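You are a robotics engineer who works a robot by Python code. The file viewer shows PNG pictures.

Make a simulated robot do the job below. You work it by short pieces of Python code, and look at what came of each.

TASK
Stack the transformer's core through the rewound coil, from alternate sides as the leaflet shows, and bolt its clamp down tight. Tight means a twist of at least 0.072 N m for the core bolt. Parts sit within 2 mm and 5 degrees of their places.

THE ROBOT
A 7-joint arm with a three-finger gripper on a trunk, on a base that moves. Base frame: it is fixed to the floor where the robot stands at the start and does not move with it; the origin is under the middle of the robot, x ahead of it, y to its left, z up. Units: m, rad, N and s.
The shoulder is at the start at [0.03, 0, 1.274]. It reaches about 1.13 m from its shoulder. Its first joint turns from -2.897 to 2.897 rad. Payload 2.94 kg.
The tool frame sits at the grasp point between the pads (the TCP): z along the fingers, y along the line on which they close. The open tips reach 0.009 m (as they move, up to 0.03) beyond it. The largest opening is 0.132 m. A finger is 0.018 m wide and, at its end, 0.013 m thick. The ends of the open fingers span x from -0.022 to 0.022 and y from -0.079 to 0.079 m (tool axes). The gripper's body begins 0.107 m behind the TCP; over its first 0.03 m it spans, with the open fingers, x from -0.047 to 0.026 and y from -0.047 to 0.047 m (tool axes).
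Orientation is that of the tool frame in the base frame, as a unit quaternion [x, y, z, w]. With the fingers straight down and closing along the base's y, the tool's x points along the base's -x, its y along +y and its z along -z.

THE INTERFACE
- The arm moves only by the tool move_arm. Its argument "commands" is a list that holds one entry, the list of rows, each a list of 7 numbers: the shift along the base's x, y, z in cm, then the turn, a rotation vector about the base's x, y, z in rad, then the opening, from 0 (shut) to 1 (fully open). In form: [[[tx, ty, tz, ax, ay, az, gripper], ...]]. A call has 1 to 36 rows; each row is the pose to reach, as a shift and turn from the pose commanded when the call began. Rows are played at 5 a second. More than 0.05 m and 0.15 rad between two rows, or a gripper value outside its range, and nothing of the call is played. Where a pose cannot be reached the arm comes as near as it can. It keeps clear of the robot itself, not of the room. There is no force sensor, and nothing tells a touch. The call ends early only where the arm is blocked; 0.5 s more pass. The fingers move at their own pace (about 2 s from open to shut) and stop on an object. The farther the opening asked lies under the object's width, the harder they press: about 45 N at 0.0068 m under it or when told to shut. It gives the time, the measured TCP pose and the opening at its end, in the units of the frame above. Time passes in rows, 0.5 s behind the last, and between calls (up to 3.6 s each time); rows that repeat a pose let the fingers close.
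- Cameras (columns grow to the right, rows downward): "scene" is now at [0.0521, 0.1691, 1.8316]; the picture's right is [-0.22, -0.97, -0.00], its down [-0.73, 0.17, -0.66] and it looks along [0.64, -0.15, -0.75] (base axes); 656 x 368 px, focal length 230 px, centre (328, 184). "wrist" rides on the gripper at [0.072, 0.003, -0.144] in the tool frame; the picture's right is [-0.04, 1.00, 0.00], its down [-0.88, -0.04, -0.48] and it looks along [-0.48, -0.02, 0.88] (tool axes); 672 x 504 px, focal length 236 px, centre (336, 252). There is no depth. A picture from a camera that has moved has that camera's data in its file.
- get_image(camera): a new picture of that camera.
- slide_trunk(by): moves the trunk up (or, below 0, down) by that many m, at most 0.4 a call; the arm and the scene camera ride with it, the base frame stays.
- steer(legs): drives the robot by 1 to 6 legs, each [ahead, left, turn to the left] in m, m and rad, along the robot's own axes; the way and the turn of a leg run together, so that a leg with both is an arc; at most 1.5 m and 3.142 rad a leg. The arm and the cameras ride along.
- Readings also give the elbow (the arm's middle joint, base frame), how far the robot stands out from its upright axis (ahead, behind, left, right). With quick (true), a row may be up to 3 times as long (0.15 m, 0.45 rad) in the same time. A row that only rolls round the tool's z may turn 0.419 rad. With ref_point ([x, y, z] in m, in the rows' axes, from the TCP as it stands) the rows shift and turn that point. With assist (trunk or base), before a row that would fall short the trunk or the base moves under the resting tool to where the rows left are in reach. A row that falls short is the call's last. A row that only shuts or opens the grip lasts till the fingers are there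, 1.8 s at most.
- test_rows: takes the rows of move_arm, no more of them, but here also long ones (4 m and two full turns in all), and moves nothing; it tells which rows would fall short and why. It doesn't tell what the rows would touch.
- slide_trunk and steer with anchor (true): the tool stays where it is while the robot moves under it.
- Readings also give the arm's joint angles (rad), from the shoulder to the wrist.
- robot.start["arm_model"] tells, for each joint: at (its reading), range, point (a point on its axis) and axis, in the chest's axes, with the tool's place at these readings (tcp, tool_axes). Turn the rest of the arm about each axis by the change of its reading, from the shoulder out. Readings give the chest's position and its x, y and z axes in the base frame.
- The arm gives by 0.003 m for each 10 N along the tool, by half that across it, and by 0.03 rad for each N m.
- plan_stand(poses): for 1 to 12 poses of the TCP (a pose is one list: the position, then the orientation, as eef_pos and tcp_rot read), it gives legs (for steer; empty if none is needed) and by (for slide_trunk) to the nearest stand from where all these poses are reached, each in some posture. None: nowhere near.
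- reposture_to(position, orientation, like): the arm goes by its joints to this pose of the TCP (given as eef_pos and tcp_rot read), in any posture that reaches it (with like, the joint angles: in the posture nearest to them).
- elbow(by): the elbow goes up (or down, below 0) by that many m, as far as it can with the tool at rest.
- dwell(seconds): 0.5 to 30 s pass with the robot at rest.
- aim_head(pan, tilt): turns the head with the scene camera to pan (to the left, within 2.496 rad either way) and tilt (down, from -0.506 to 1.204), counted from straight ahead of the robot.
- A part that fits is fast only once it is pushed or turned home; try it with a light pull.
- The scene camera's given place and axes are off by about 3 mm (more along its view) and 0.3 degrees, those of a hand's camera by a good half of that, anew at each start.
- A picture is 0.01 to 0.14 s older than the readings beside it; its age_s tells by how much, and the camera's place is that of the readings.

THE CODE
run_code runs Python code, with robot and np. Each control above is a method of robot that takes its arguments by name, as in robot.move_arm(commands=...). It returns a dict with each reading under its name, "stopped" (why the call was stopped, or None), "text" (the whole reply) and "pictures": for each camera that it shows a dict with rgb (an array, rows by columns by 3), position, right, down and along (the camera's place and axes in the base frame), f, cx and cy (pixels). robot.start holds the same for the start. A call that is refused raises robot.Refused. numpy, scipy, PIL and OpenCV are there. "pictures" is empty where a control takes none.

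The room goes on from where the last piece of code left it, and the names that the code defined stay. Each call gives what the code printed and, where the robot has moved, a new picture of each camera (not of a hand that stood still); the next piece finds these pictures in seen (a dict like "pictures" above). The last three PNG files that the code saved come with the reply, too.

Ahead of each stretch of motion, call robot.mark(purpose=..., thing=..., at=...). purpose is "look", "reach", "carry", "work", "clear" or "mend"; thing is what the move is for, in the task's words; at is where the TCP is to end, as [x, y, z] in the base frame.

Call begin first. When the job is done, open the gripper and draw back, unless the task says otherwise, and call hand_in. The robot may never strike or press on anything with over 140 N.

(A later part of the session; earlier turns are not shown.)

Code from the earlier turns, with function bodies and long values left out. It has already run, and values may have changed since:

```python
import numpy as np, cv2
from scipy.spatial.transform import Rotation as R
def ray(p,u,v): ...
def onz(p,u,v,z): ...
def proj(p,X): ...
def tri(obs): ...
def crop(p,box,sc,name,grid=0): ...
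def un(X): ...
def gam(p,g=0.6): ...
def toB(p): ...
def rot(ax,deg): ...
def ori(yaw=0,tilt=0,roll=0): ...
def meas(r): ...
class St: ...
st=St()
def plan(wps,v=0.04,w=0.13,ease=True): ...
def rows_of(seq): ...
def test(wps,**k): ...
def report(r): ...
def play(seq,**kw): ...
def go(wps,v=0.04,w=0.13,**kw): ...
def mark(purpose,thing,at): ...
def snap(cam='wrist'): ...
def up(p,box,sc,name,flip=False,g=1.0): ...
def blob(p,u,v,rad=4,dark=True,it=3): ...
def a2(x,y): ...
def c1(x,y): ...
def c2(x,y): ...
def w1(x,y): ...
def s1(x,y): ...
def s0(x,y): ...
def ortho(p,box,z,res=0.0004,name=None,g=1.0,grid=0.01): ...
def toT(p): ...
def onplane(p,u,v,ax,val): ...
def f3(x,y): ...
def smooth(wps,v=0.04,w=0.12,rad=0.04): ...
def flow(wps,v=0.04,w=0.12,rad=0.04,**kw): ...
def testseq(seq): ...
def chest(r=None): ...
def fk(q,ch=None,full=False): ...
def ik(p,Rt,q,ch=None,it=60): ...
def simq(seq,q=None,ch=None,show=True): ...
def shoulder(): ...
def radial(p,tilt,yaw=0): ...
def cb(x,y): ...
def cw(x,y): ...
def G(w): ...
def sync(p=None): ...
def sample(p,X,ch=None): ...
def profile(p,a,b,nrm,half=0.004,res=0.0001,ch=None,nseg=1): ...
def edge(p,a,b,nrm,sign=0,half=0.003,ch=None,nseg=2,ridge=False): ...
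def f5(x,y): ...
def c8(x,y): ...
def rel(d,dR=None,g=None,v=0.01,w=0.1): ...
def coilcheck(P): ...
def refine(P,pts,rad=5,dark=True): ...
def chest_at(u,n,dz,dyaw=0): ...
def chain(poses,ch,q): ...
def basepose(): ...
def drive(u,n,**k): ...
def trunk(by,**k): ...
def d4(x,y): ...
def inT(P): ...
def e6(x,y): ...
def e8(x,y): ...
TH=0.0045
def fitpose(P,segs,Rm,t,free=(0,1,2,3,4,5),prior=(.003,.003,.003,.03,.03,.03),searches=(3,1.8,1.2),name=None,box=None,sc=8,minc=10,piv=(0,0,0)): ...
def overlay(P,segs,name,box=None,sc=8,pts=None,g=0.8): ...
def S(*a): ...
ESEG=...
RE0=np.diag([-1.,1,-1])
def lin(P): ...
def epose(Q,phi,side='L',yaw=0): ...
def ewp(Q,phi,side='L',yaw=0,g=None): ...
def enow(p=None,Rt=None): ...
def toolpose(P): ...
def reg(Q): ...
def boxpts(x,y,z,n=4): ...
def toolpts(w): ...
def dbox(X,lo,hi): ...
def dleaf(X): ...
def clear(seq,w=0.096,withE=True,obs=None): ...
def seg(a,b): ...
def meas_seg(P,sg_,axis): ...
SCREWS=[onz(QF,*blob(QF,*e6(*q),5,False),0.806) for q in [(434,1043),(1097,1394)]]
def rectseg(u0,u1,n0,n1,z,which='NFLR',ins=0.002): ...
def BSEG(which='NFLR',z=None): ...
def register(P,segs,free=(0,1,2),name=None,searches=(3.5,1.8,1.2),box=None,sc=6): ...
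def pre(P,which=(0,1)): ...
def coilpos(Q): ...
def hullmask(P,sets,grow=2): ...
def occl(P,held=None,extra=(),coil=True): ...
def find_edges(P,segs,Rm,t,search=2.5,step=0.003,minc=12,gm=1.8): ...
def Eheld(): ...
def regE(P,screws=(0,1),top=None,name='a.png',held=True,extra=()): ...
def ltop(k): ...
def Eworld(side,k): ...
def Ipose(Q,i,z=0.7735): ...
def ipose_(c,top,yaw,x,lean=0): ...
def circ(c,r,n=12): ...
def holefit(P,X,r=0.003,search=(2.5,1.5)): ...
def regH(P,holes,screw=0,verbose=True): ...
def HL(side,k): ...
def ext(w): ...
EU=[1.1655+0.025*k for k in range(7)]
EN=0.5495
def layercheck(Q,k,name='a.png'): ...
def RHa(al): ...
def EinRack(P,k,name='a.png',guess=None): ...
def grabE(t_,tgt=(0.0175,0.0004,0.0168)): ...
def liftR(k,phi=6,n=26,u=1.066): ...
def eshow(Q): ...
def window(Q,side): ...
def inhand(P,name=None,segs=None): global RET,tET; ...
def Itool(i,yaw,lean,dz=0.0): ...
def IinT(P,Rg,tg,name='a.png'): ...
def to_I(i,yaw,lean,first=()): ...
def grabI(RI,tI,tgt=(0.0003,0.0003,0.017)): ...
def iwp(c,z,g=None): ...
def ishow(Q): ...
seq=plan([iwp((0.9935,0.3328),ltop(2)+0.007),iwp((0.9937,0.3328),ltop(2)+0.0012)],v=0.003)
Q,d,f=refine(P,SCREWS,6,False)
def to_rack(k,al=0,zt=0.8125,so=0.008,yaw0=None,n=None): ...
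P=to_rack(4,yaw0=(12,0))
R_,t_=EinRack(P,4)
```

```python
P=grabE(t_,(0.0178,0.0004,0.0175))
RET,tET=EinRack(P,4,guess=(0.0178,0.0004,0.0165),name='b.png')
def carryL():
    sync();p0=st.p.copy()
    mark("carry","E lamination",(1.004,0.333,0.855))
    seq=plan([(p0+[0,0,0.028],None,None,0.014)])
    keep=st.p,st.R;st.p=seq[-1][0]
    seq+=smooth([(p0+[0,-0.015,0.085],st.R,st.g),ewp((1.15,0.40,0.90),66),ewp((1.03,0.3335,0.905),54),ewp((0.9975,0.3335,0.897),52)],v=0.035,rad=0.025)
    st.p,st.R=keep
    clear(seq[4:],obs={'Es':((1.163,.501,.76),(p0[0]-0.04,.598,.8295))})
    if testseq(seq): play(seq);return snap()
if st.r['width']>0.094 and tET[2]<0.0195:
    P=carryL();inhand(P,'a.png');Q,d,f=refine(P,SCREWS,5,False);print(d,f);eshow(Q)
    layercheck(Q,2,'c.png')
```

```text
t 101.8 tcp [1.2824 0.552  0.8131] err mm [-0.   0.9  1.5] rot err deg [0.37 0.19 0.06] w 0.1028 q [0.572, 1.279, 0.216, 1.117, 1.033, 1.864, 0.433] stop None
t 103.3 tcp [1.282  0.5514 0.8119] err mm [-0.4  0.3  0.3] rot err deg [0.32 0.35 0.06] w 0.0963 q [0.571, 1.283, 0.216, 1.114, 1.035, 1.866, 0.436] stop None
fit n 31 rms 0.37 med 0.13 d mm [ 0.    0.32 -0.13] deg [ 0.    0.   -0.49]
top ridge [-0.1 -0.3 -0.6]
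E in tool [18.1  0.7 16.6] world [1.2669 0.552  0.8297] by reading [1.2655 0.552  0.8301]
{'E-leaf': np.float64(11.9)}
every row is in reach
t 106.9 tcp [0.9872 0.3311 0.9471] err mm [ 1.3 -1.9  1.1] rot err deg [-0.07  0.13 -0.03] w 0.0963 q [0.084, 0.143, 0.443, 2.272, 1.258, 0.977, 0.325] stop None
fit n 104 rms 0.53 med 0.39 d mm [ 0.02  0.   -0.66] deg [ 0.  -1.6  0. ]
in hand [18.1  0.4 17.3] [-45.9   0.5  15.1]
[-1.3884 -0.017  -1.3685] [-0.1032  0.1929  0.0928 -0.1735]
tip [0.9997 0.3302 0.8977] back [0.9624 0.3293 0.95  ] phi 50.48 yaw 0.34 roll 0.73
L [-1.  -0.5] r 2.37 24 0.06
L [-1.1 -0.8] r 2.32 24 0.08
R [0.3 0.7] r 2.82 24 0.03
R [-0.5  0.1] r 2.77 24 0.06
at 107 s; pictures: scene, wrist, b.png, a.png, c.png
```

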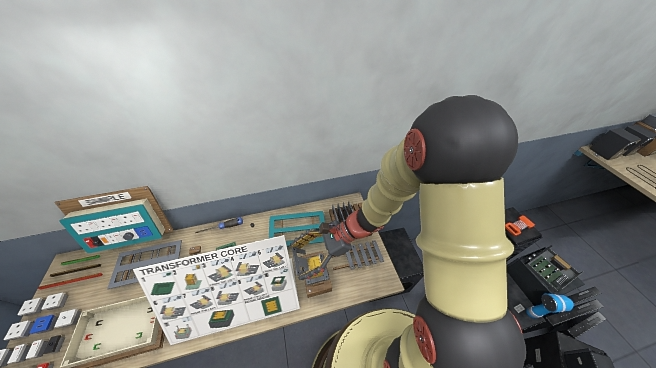

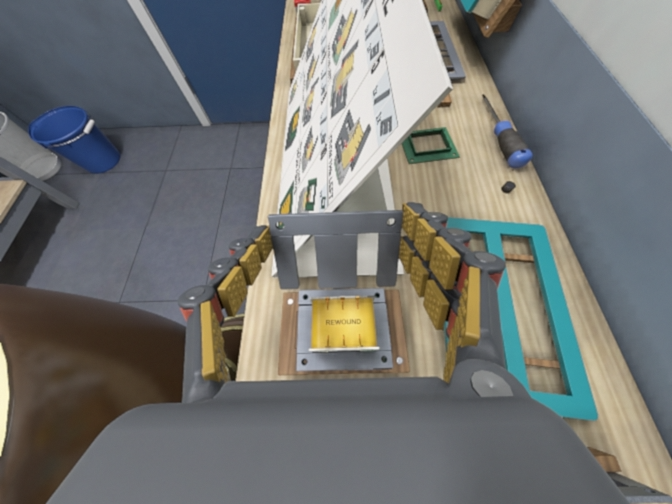

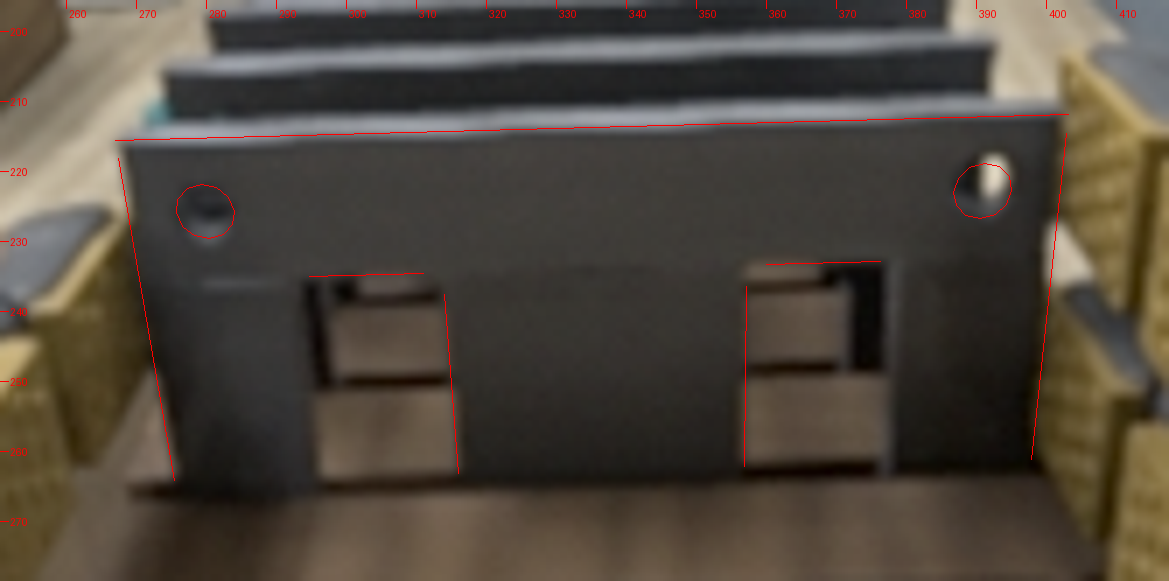

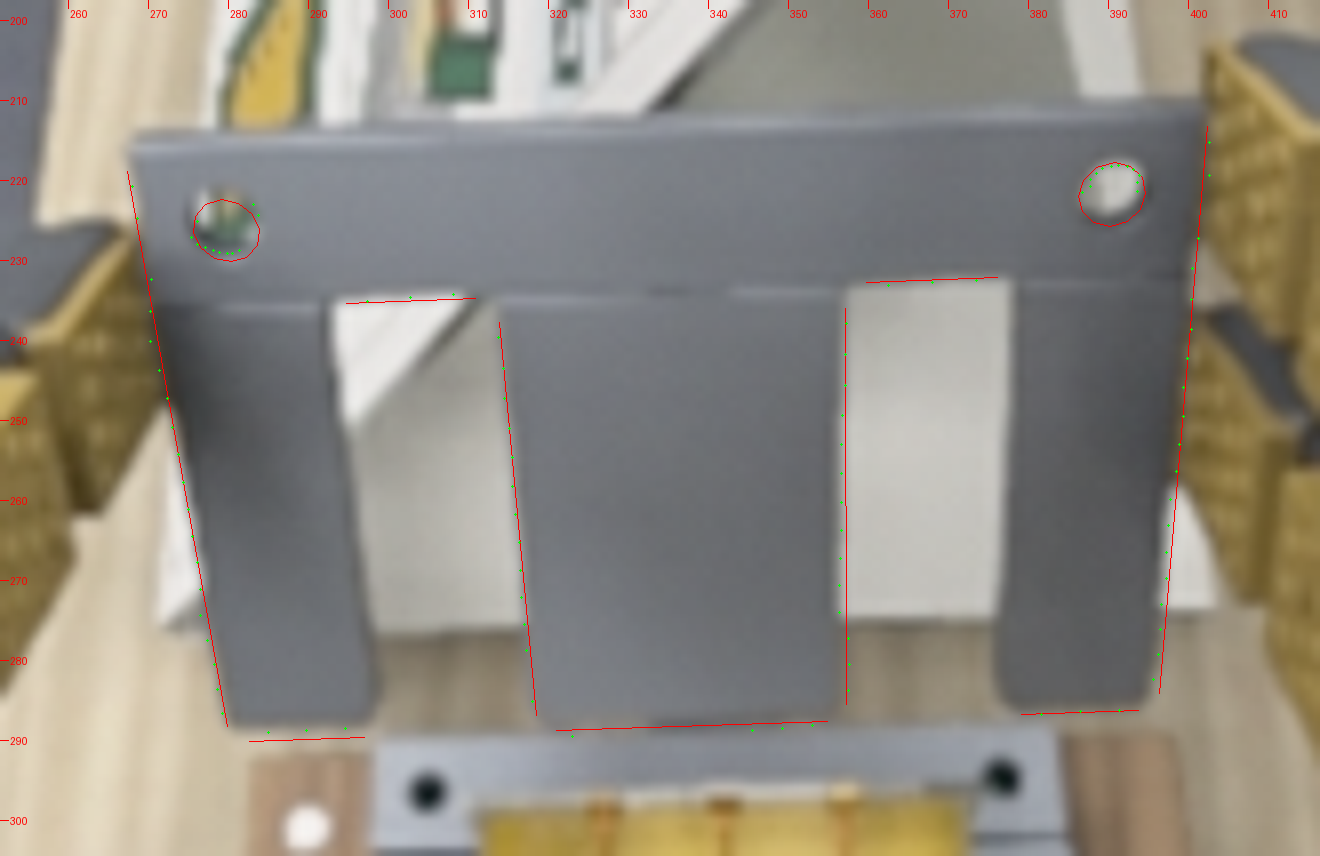

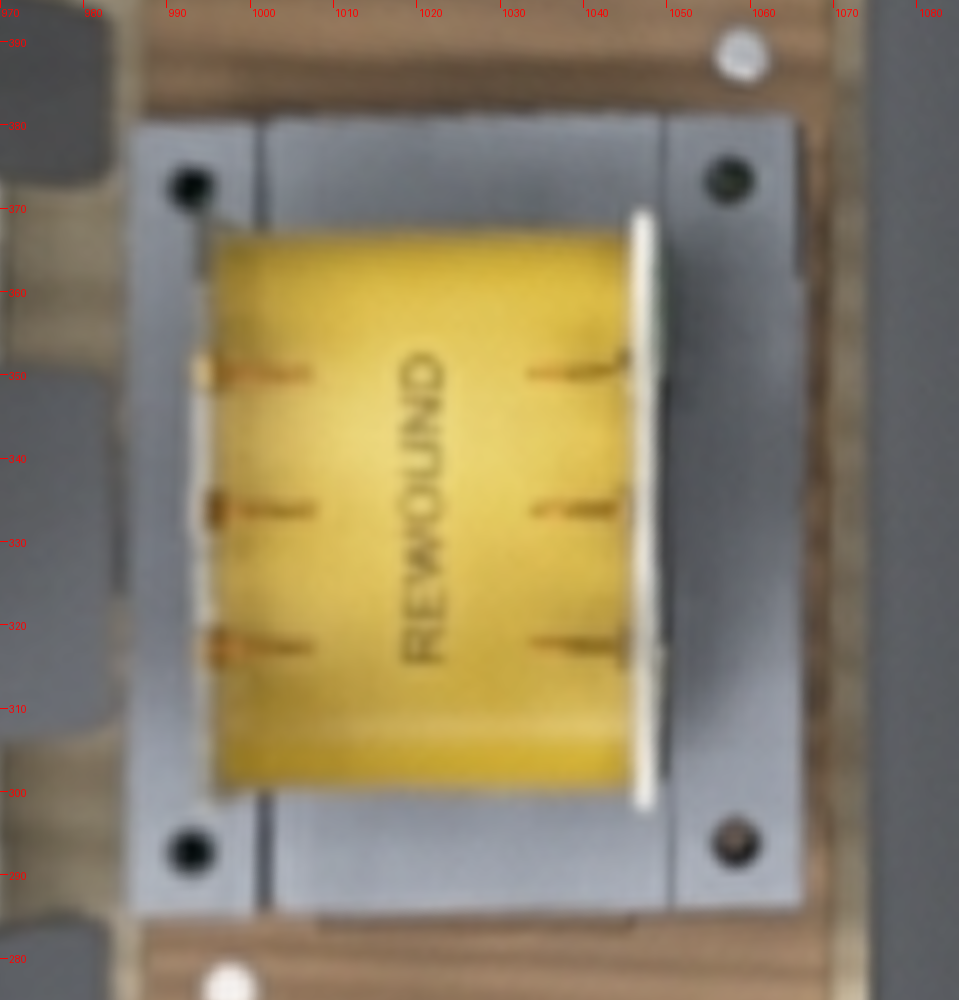

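```python
def inhand(P,name=None,segs=None,pitch=None):
    global RET,tET
    pitch=np.arcsin(RET[2,0]) if pitch is None else np.radians(pitch)
    R1=RE0@R.from_rotvec([0,pitch,0]).as_matrix()@rot('z',0.05)
    RET,tET=fitpose(inT(P),segs or ESEG[1:10],R1,[tET[0],0.0004,tET[2]],free=(0,2),searches=(1.8,1.2),name=name,minc=6)
    print('in hand',(tET*1000).round(1),((RET@[0.064,0,0]+tET)*1000).round(1))
inhand(P,pitch=-0.3);eshow(Q);reg(Q)
seq=plan([ewp((0.9968,0.3335,0.870),49),ewp((0.9975,0.3335,0.845),45)],v=0.012)
clear(seq);play(seq)
P=snap();Q,d,f=refine(P,SCREWS,5,False);print(d,f);eshow(Q);crop(P,(246,190,436,380),6,'a.png',10)
```

```text
fit n 78 rms 0.46 med 0.40 d mm [-0.08  0.    0.95] deg [0. 0. 0.]
in hand [18.2  0.4 16.3] [-45.8   0.5  16. ]
tip [0.9989 0.3302 0.8973] back [0.9631 0.3293 0.9506] phi 52.15 yaw 0.34 roll 0.73
{'single-leaf': np.float64(18.5), 'single-coil': np.float64(22.2), 'pair-coil': np.float64(16.5), 'E-leaf': np.float64(6.0)}
t 109.2 tcp [0.9797 0.3374 0.892 ] err mm [-0.1  4.3 -0. ] rot err deg [ 0.18 -0.13  0.37] w 0.0963 q [-0.002, 0.201, 0.496, 2.227, 1.332, 0.819, 0.293] stop None
[-0.6886 -1.3143 -2.1834] [-0.0853  0.1606  0.0775 -0.146 ]
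tip [0.9981 0.3362 0.8437] back [0.956  0.3357 0.8921] phi 44.94 yaw 0.35 roll 0.23
at 109 s; pictures: scene, wrist, a.png
```

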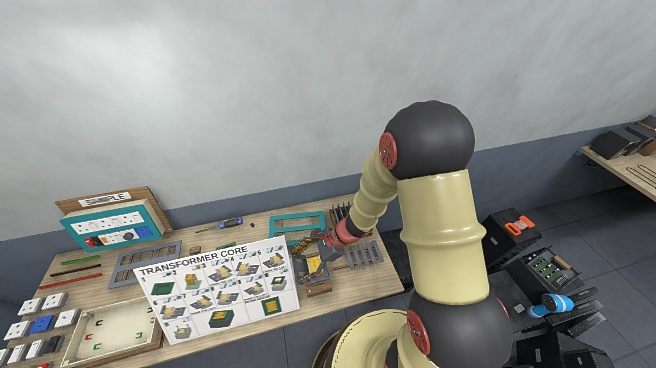

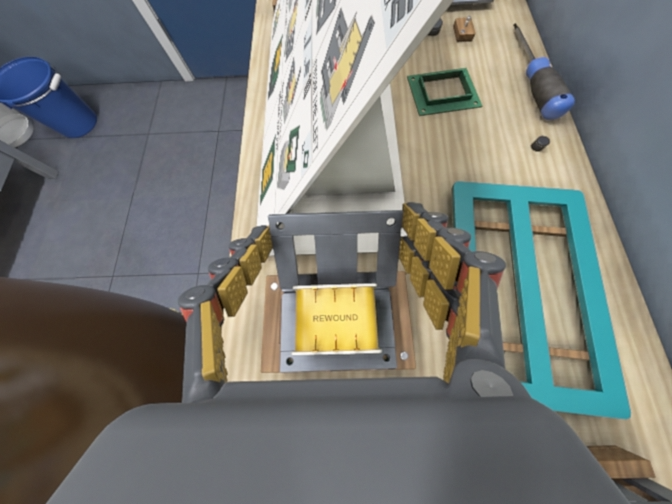

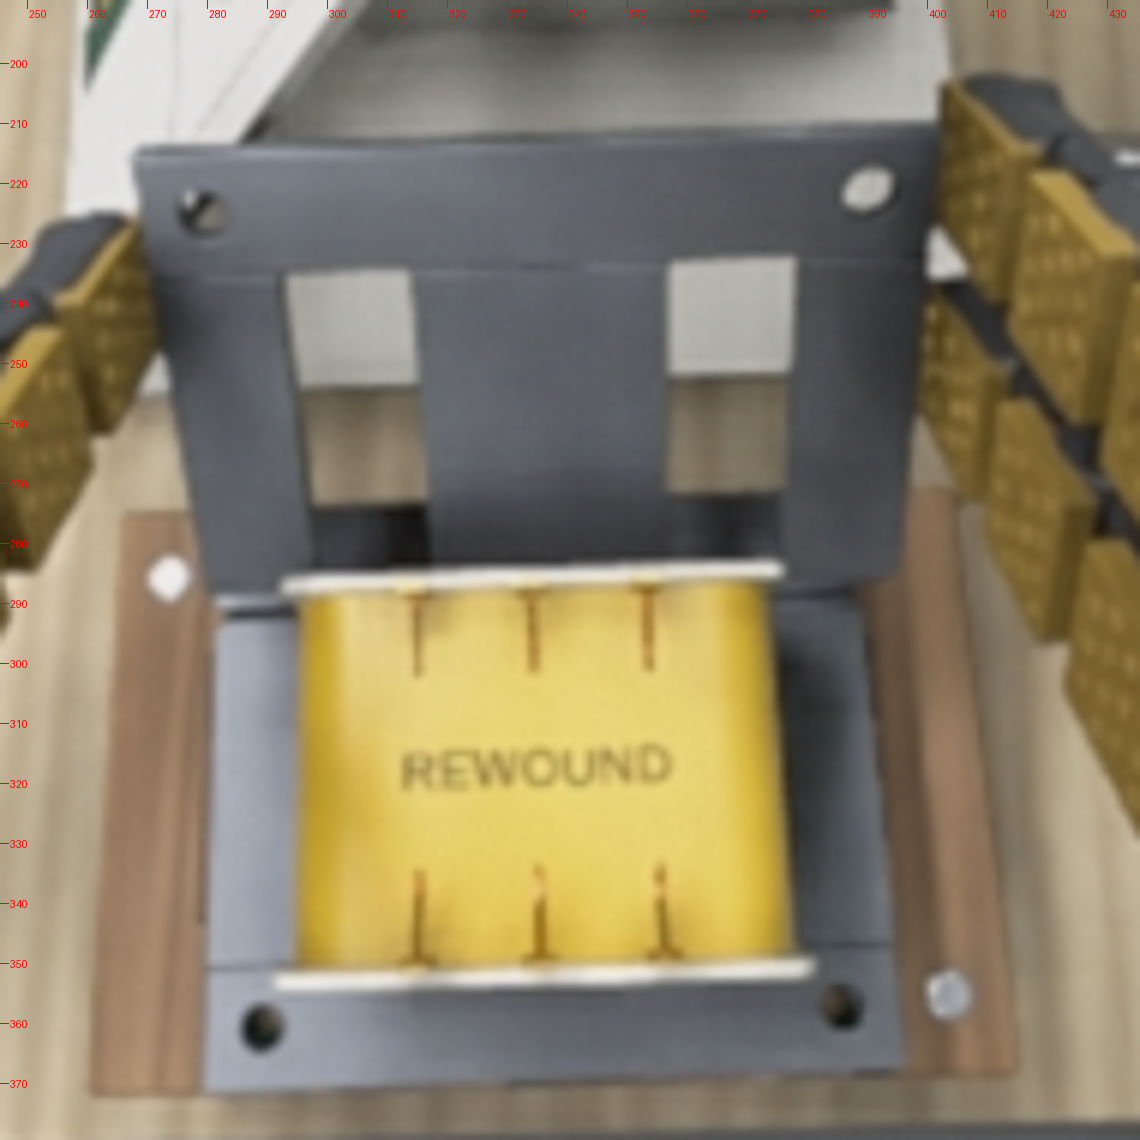

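```python
reg(Q)
seq=plan([ewp((0.9983,0.3336,0.843),43.5)],v=0.0015);play(seq)
P=snap();Q,d,f=refine(P,SCREWS,5,False);print(d,f);eshow(Q);coilpos(Q)
```

```text
t 110.1 tcp [0.9796 0.3346 0.8903] err mm [0.2 1.4 0.7] rot err deg [-0.21  0.02  0.04] w 0.0963 q [-0.017, 0.215, 0.456, 2.255, 1.335, 0.792, 0.311] stop None
[-1.2014  0.4372 -0.3888] [-0.0761  0.1463  0.0694 -0.1335]
tip [0.9983 0.3339 0.8439] back [0.955  0.3342 0.8912] phi 43.49 yaw -0.06 roll -0.34
coil du [array([0.2, 0.1, 0.1, 0.2]), array([-0.4, -0.4, -0.4, -0.5])] dn [array([0.5, 1.4, 1.1]), array([1.4, 1.5, 1.4])]
at 110 s; pictures: scene, wrist
```

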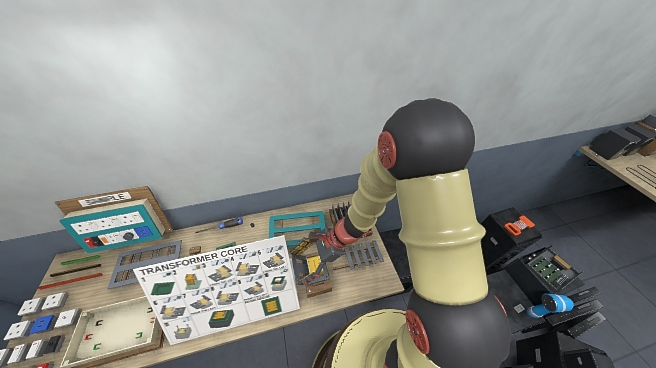

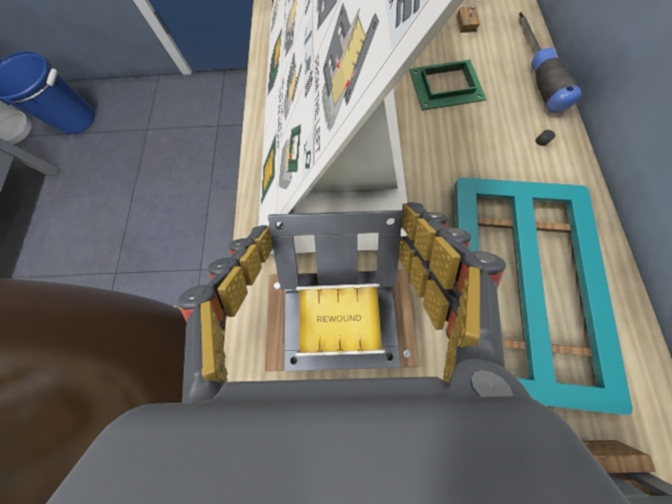

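```python
reg(Q)
z=ltop(2)
seq=plan([ewp((1.005,0.3336,z+0.0075),35),ewp((1.016,0.3335,z+0.0055),22)],v=0.004,w=0.05)
clear(seq);play(seq)
P=snap();crop(P,(246,190,436,380),6,'a.png',10)
Q=pre(P,(1,));eshow(Q)
```

```text
{'single-leaf': np.float64(15.3), 'single-coil': np.float64(18.1), 'pair-coil': np.float64(16.1), 'E-leaf': np.float64(5.8)}
t 112.1 tcp [0.979  0.3351 0.8752] err mm [-2.3  2.   1. ] rot err deg [-0.23 -0.03 -0.13] w 0.0963 q [-0.248, 0.211, 0.295, 2.332, 1.086, 0.433, 0.764] stop None
pre [-0.4369 -0.0892  0.0027]
tip [1.0154 0.3331 0.8386] back [0.9577 0.3333 0.8668] phi 22.02 yaw -0.26 roll -0.01
at 112 s; pictures: scene, wrist, a.png
```

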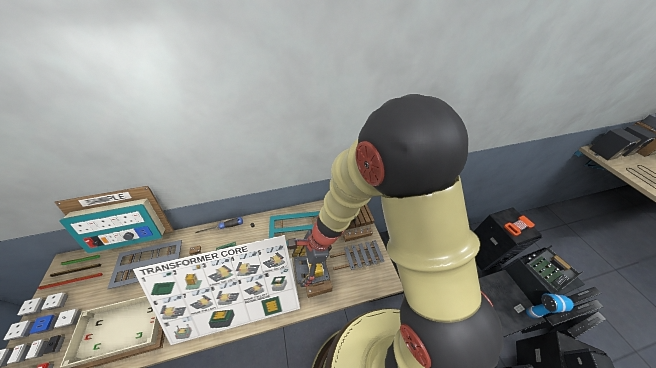

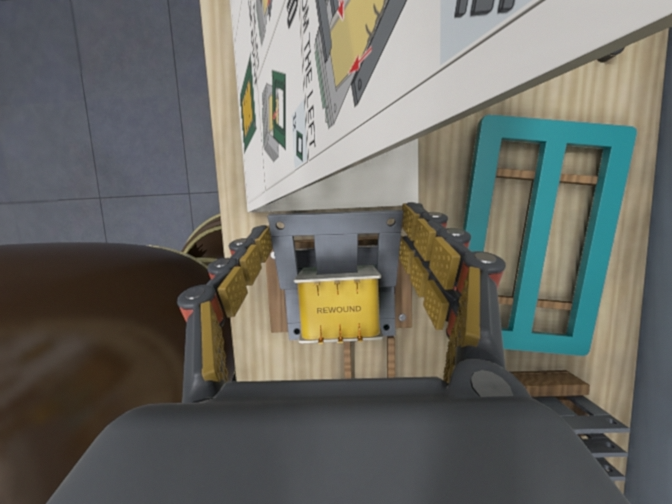

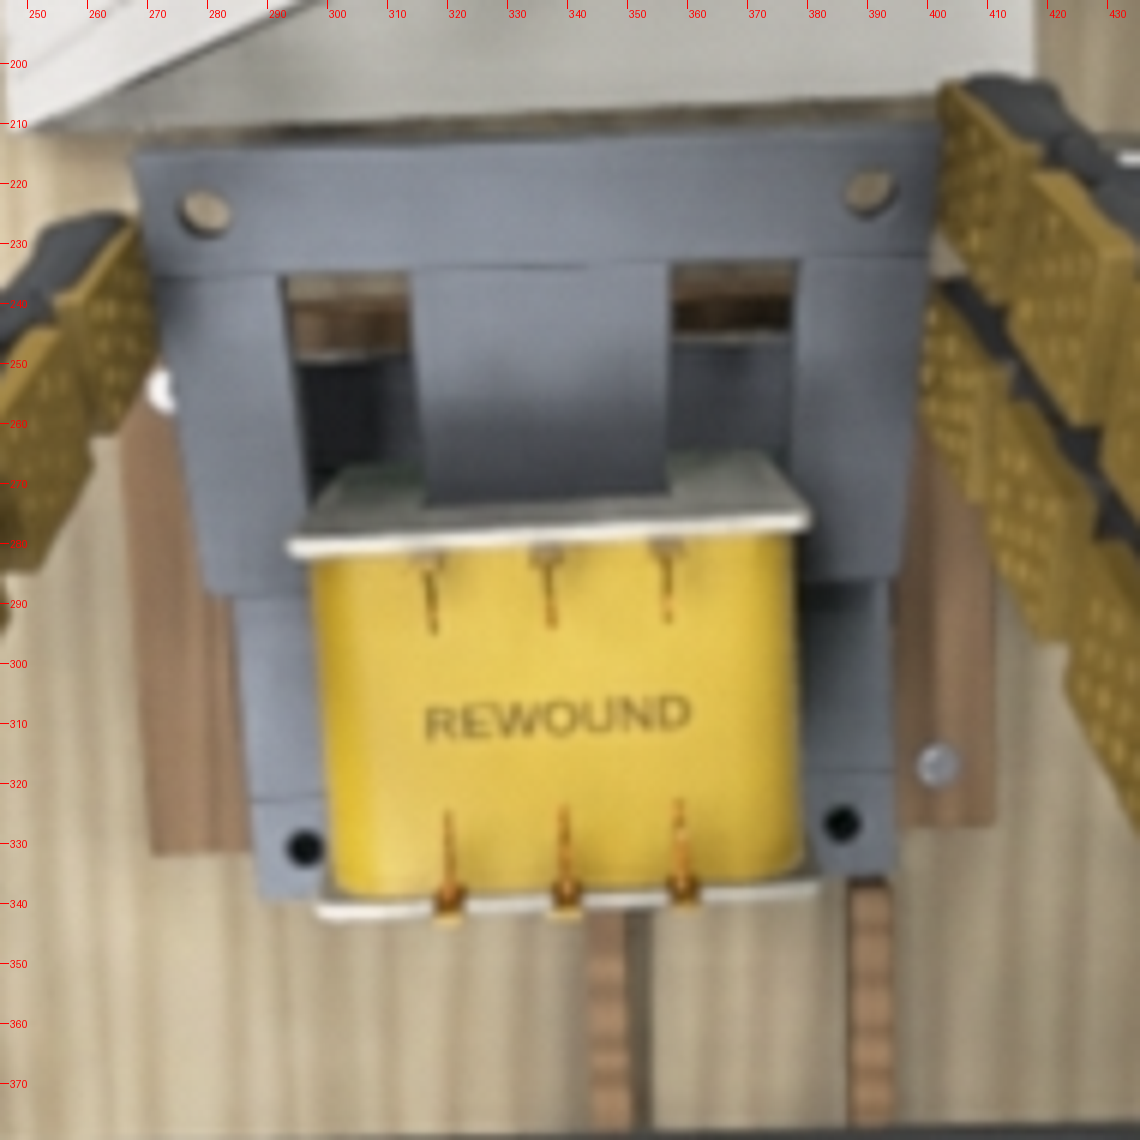

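```python
seq=plan([ewp((1.032,0.3334,z+0.004),12),ewp((1.0485,0.3333,z+0.0025),4)],v=0.005,w=0.05)
clear(seq);play(seq)
P=snap();Q,d,f=refine(P,SCREWS,5,False);print(d,f);eshow(Q);crop(P,(236,180,436,380),6,'a.png',10)
```

```text
{'single-leaf': np.float64(21.7), 'single-coil': np.float64(17.0), 'pair-coil': np.float64(15.9), 'cam-leaf': np.float64(17.5), 'E-leaf': np.float64(13.6)}
t 113.9 tcp [1.0047 0.3344 0.8591] err mm [0.4 1.5 0.4] rot err deg [ 0.13 -0.21  0.18] w 0.0963 q [-0.405, 0.335, 0.084, 2.405, 0.236, 0.291, 1.717] stop None
[-0.3476 -0.6656 -0.358 ] [ 0.0211 -0.0467 -0.0237  0.0525]
tip [1.0482 0.3329 0.8368] back [0.9846 0.3327 0.8455] phi 3.82 yaw 0.12 roll 0.19
at 114 s; pictures: scene, wrist, a.png
```

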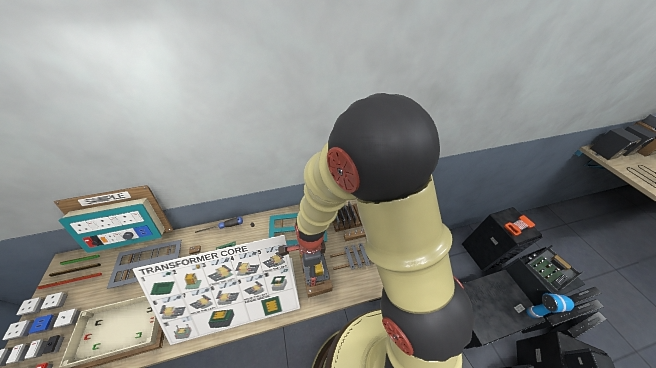

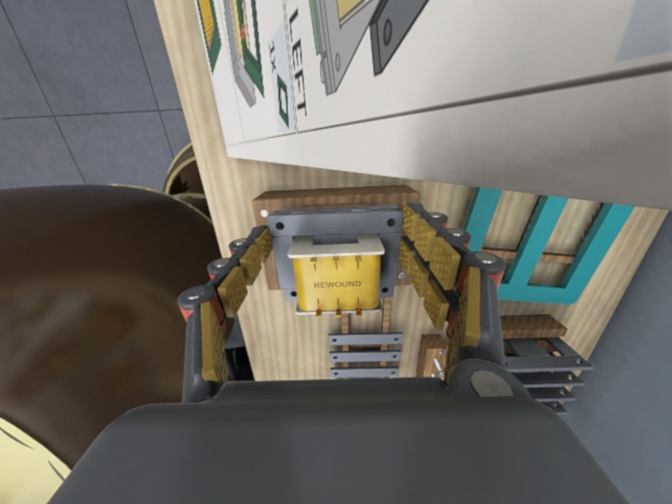

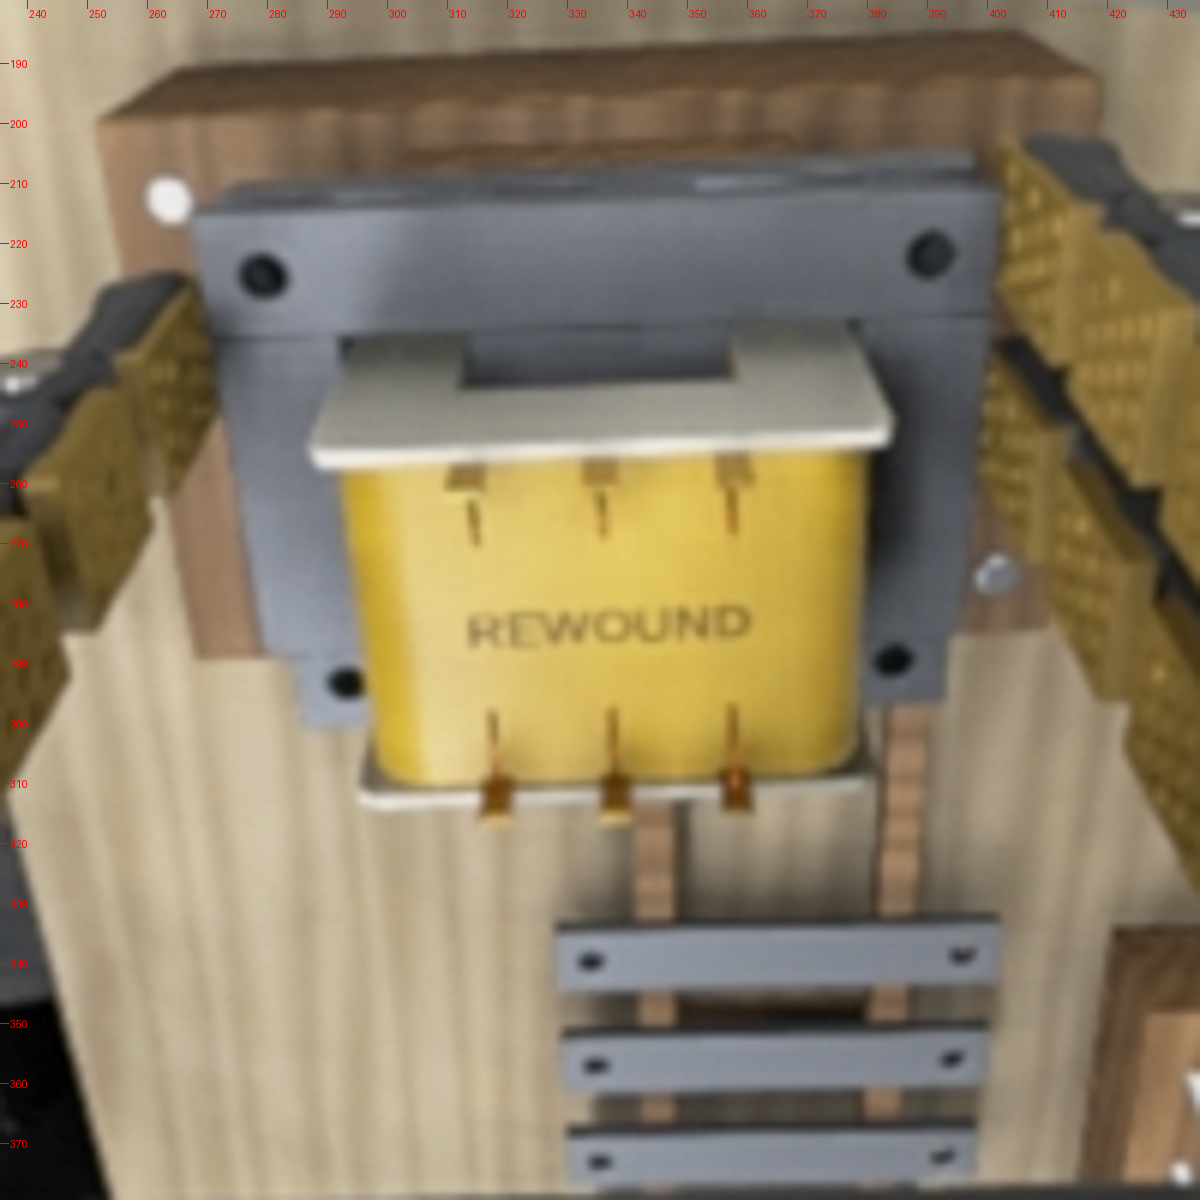

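```python
reg(Q)
seq=plan([ewp((1.0501,0.3332,z+0.0018),0.8)],v=0.002,w=0.02);clear(seq);play(seq)
P=snap();Q,d,f=refine(P,SCREWS,5,False);print(d,f);eshow(Q)
q_,_,bk=enow(*toolpose(Q))
if abs(bk[0]-0.986)<0.0009 and abs(q_[1]-0.3332)<0.0008:
    mark("clear","E lamination",(1.02,0.333,0.89))
    go([(None,None,G(0.106))]);sync()
    RI,tI=to_I(2,-90,0,[(st.p+[0.006,0,0.03],ori(-90),G(0.106)),((1.10,0.338,0.89),ori(-90),G(0.106))])
```

```text
{'single-coil': np.float64(17.2), 'pair-coil': np.float64(15.4), 'cam-leaf': np.float64(14.1)}
t 115.0 tcp [1.0037 0.3334 0.8537] err mm [-0.9  0.7 -1.8] rot err deg [-0.07 -0.05 -0.04] w 0.0963 q [-0.438, 0.361, 0.075, 2.393, 0.063, 0.305, 1.92] stop None
[-0.9981 -0.7124 -0.3507] [-0.1007  0.2287  0.1147 -0.2605]
tip [1.0494 0.3333 0.8336] back [0.9855 0.3333 0.839 ] phi 0.79 yaw -0.06 roll -0.16
t 115.7 tcp [1.0033 0.3332 0.8532] err mm [-1.3  0.4 -2.3] rot err deg [-0.07 -0.05 -0.04] w 0.1055 q [-0.44, 0.363, 0.075, 2.391, 0.058, 0.304, 1.925] stop None
{'single-coil': np.float64(19.2), 'pair-coil': np.float64(21.3), 'cam-leaf': np.float64(23.6)}
every row is in reach
t 118.2 tcp [1.1722 0.3643 0.7981] err mm [1.1 1.  0.4] rot err deg [-0.17  0.19  0.03] w 0.1055 q [0.005, 0.449, 0.178, 2.334, 0.019, 0.18, 1.525] stop None
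fit n 108 rms 0.24 med 0.20 d mm [ 0.17  0.12 -2.14] deg [ 0.    0.   -0.05]
I in tool [ 1.9  1.  24.6]
at 118 s; pictures: scene, wrist, a.png
```

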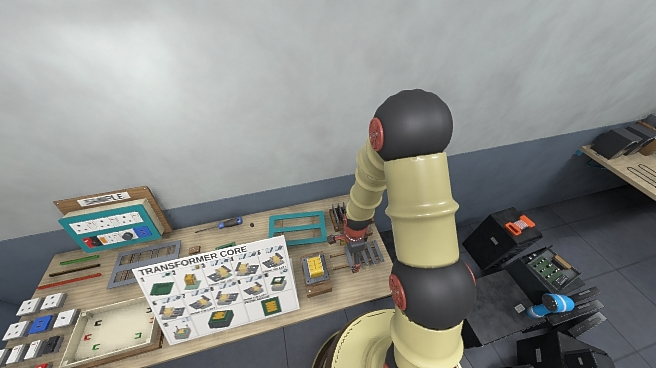

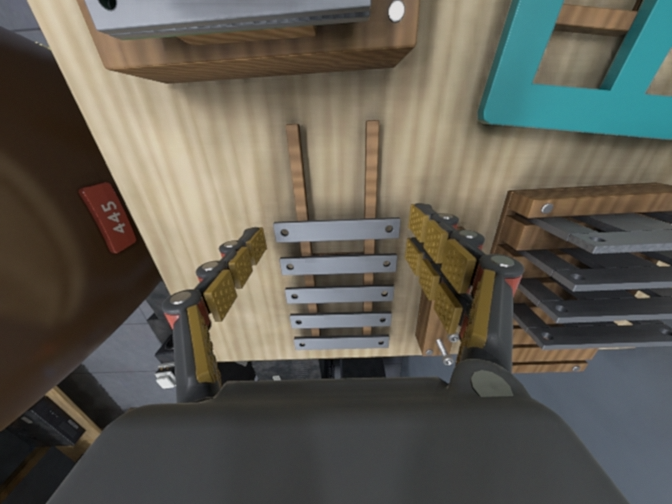

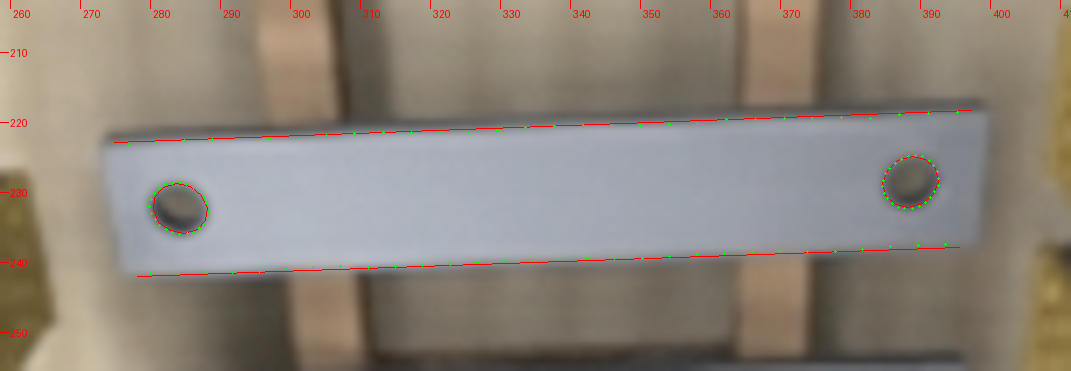

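```python
def ease(seq):
    (pa,Ra,ga),(pb,Rb,gb)=(seq[-2] if len(seq)>1 else (st.p,st.R,st.g)),seq[-1]
    rv=R.from_matrix(Rb@Ra.T).as_rotvec()
    return seq[:-1]+[(pa+(pb-pa)*t,R.from_rotvec(rv*t).as_matrix()@Ra,gb) for t in (0.62,0.9,1.0)]
RI,tI=grabI(RI,tI,(0.0003,0.0003,0.0172))
def carryIR(k):
    sync();mark("carry","I lamination",iwp((1.058,0.3332),ltop(k))[0])
    seq=ease(smooth([(st.p+[0,0,0.03],st.R,st.g),iwp((1.11,0.342),ltop(k)+0.014),iwp((1.0625,0.3332),ltop(k)+0.009)],v=0.026,rad=0.012))
    clear(seq,withE=False)
    if testseq(seq): play(seq);return snap()
if abs(tI[2]-0.017)<0.002 and st.r['width']>0.094:
    P=carryIR(3);Q=regH(P,HL('L',3));ishow(Q);crop(P,(226,110,456,290),6,'a.png',10)
```

```text
t 120.0 tcp [1.171  0.365  0.7922] err mm [1.5 1.  1.9] rot err deg [-0.14  0.08  0.03] w 0.096 q [-0.002, 0.464, 0.187, 2.327, 0.005, 0.162, 1.545] stop None
fit n 108 rms 0.24 med 0.19 d mm [ 1.05  0.46 -3.89] deg [0.   0.   0.07]
I in tool [ 0.3  0.3 17.9]
{'single-coil': np.float64(16.8), 'pair-coil': np.float64(15.8)}
every row is in reach
t 122.1 tcp [1.0612 0.3328 0.8635] err mm [-1.7 -0.2 -0.2] rot err deg [ 0.13  0.09 -0.15] w 0.096 q [-0.3, 0.274, 0.141, 2.407, 0.012, 0.316, 1.831] stop None
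reg d [-0.3  0.5 -0.8] holes off [array([-0.62, -0.32]), array([ 0.17, -0.32])] r [np.float64(2.92), np.float64(3.03)] [(24, np.float64(0.040875220379861396)), (24, np.float64(0.02935461566875479))]
I centre [1.0633 0.3308 0.8462] rot [ 0.23  0.08 -0.19]
at 122 s; pictures: scene, wrist, b.png, a.png
```

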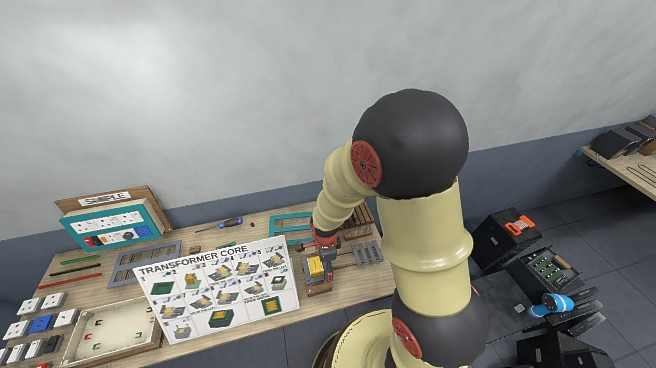

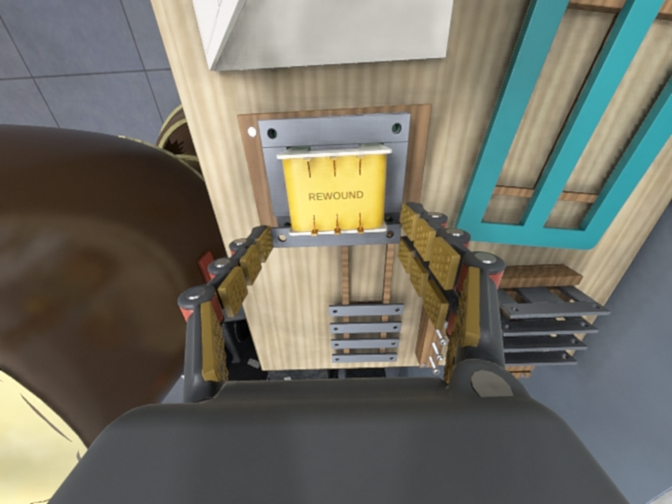

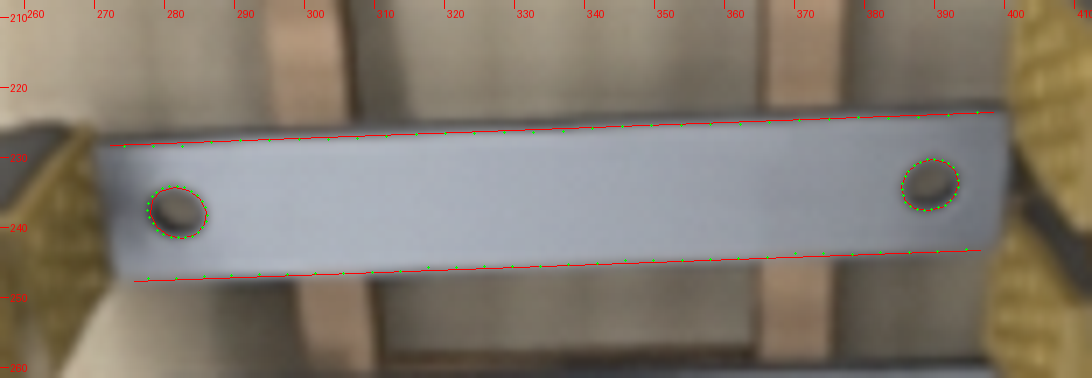

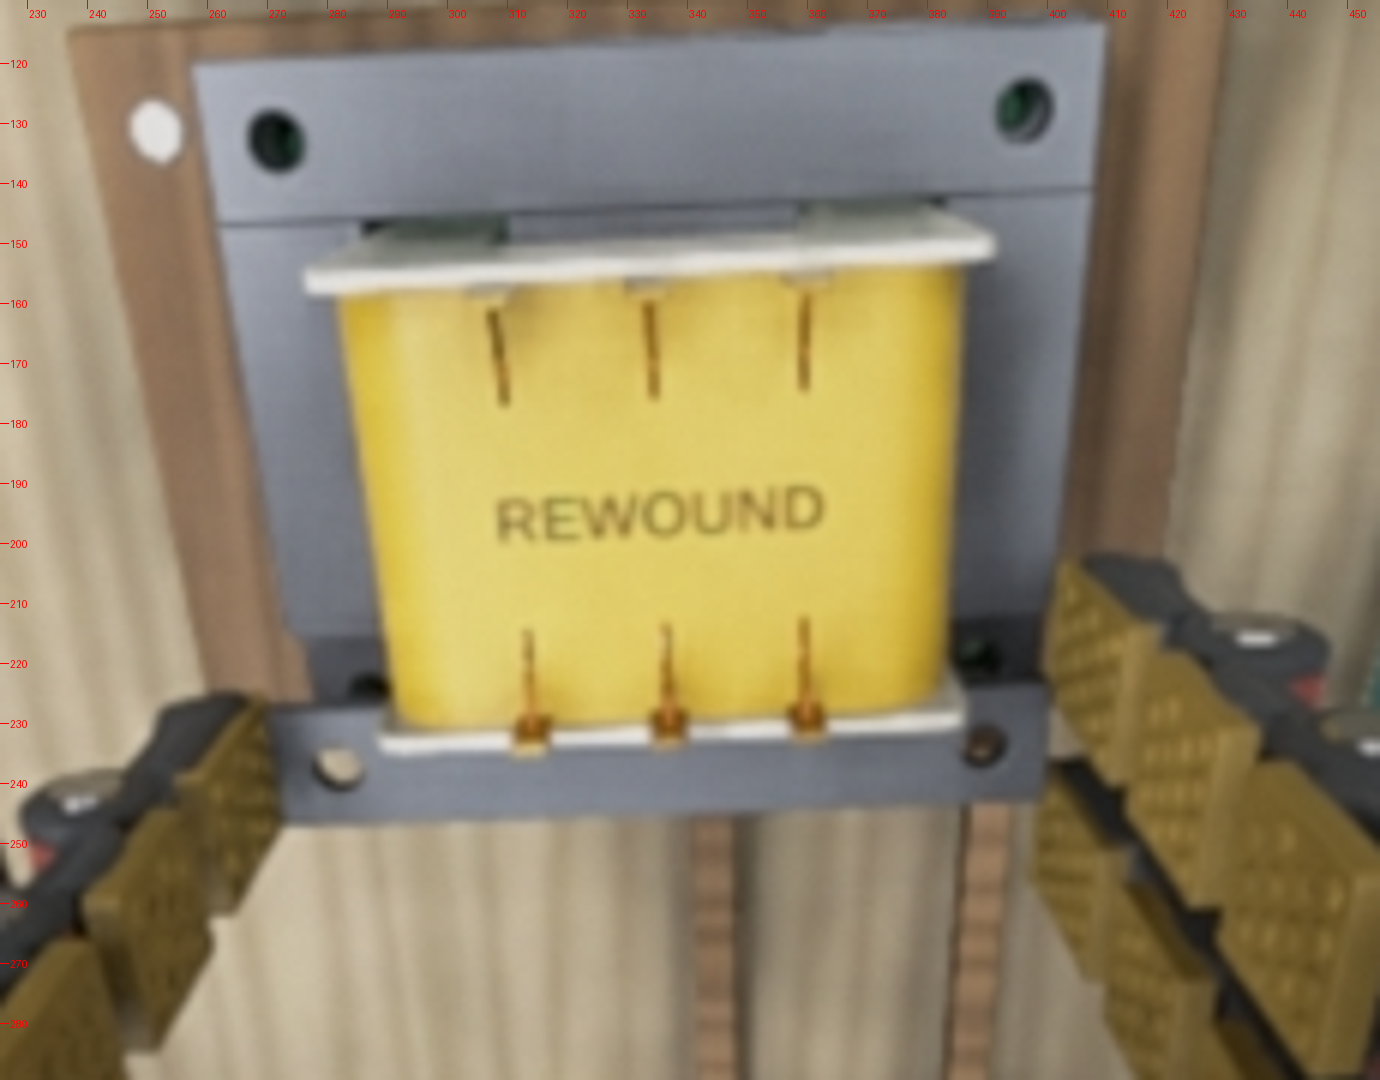

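```python
reg(Q)
play(plan([iwp((1.0588,0.3324),ltop(3)+0.0055)],v=0.003))
P=snap();Q=regH(P,HL('L',3));c=ishow(Q)
def seatI(Q,k,u,n=0.3332,gain=0.7):
    reg(Q);c=ishow(Q)
    play(plan([iwp((c[0]+(u-c[0]),c[1]+(n-c[1])*gain),c[2]-0.001),iwp((u,c[1]+(n-c[1])*gain),ltop(k)+0.0003)],v=0.003))
    P=snap();return P
P=seatI(Q,3,1.0583);Q=regH(P,HL('L',3));c=ishow(Q)
```

```text
t 123.0 tcp [1.0577 0.336  0.8597] err mm [-1.4  3.9 -0.5] rot err deg [ 0.17 -0.02 -0.15] w 0.096 q [-0.311, 0.288, 0.145, 2.395, 0.012, 0.309, 1.841] stop None
reg d [-0.6 -0.3 -0.4] holes off [array([-0.73, -0.27]), array([-0.11, -0.28])] r [np.float64(2.89), np.float64(3.04)] [(24, np.float64(0.026743603737544412)), (24, np.float64(0.046323806626747406))]
I centre [1.0583 0.3338 0.842 ] rot [ 0.13 -0.05 -0.08]
I centre [1.0583 0.3338 0.842 ] rot [ 0.13 -0.05 -0.08]
t 123.9 tcp [1.0561 0.3349 0.8548] err mm [-2.6  1.8 -0.2] rot err deg [ 0.02  0.06 -0.15] w 0.096 q [-0.312, 0.298, 0.152, 2.391, 0.012, 0.295, 1.84] stop None
reg d [-0.9 -0.9 -0.5] holes off [array([-0.77, -0.14]), array([-0.41, -0.14])] r [np.float64(2.93), np.float64(3.05)] [(24, np.float64(0.015994191666101255)), (24, np.float64(0.028267301727387437))]
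I centre [1.0583 0.3332 0.8363] rot [ 0.05 -0.01 -0.11]
at 124 s; pictures: scene, wrist
```

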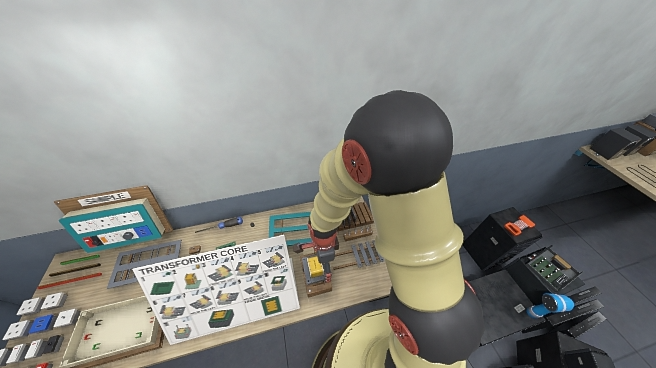

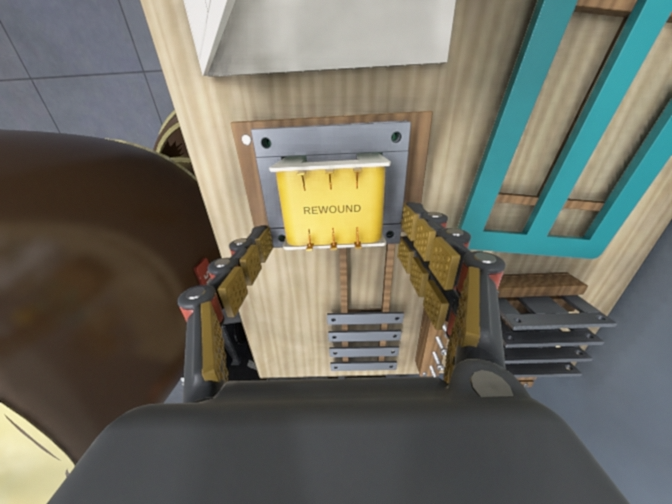

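```python
mark("clear","I lamination",(1.07,0.335,0.89))
go([(None,None,G(0.106))]);sync()
mark("reach","E lamination",(EU[3]+0.019,EN,0.812))
def rack_seq(k,al=0,zt=0.8135,so=0.008,lean0=0,y0=-90,up=0.03):
    Rr=RHa(al);face=np.array([EU[k]+TH/2-0.001,EN,zt]);p=face-Rr[:,2]*(0.017+so)+[0,0.0003,0]
    Rb=lambda t: rot('y',lean0*(1-t)+(90-al)*t)@ori(y0*(1-t)-90*t)
    d0=R.from_matrix(st.R@Rb(0).T).as_rotvec()
    n=int(np.ceil(np.hypot(np.radians(90-al-lean0),np.radians(y0+90))/0.135));n=max(n,14)
    seq=plan([(st.p+[0.003,0,up],None,G(0.106))],v=0.025);a=seq[-1][0]
    ctrl=np.array([a,a+[0.05,0.01,0.07],p+[0.005,-0.02,0.13],p+[0,0,0.022]])
    for t in np.linspace(0,1,n+1)[1:]:
        b=np.array([(1-t)**3,3*t*(1-t)**2,3*t*t*(1-t),t**3]);seq.append((b@ctrl,R.from_rotvec(d0*(1-t)).as_matrix()@Rb(t),G(0.106)))
    seq=ease(seq+[(p,Rr,G(0.106))])
    obs={'Es':((1.163,.501,.76),(EU[k]+.0023,.598,.8295)),'rack':((1.15,.497,.76),(1.3315,.602,.785)),'bolts':((1.19,.449,.76),(1.29,.459,.808)),'bench':((0,.2,.72),(1.332,.69,.7605))}
    clear(seq,0.106,False,obs);return seq
seq=rack_seq(3)
if testseq(seq):
    play(seq);P=snap();R_,t_=EinRack(P,3)
```

```text
t 124.7 tcp [1.0558 0.3351 0.8548] err mm [-2.9  2.  -0.2] rot err deg [-0.19 -0.01  0.22] w 0.1057 q [-0.311, 0.302, 0.152, 2.388, 0.016, 0.304, 1.833] stop None
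{'single-coil': np.float64(18.0), 'single-Es': np.float64(6.2), 'single-rack': np.float64(16.5), 'single-bolts': np.float64(17.8), 'pair-coil': np.float64(22.9), 'pair-Es': np.float64(6.6), 'pair-rack': np.float64(3.6)}
every row is in reach
t 129.0 tcp [1.2714 0.5493 0.8129] err mm [ 4.6 -0.5 -0.6] rot err deg [-0.07  0.23 -0.37] w 0.1057 q [0.56, 1.302, 0.113, 1.232, 1.042, 1.84, 0.417] stop None
fit n 32 rms 0.14 med 0.10 d mm [ 0.   -0.9  -1.48] deg [0.   0.   0.07]
top ridge [-0.3 -0.2 -0.2]
E in tool [17.2  0.1 30.2] world [1.2413 0.5486 0.8299] by reading [1.2412 0.5496 0.8302]
at 129 s; pictures: scene, wrist, a.png
```

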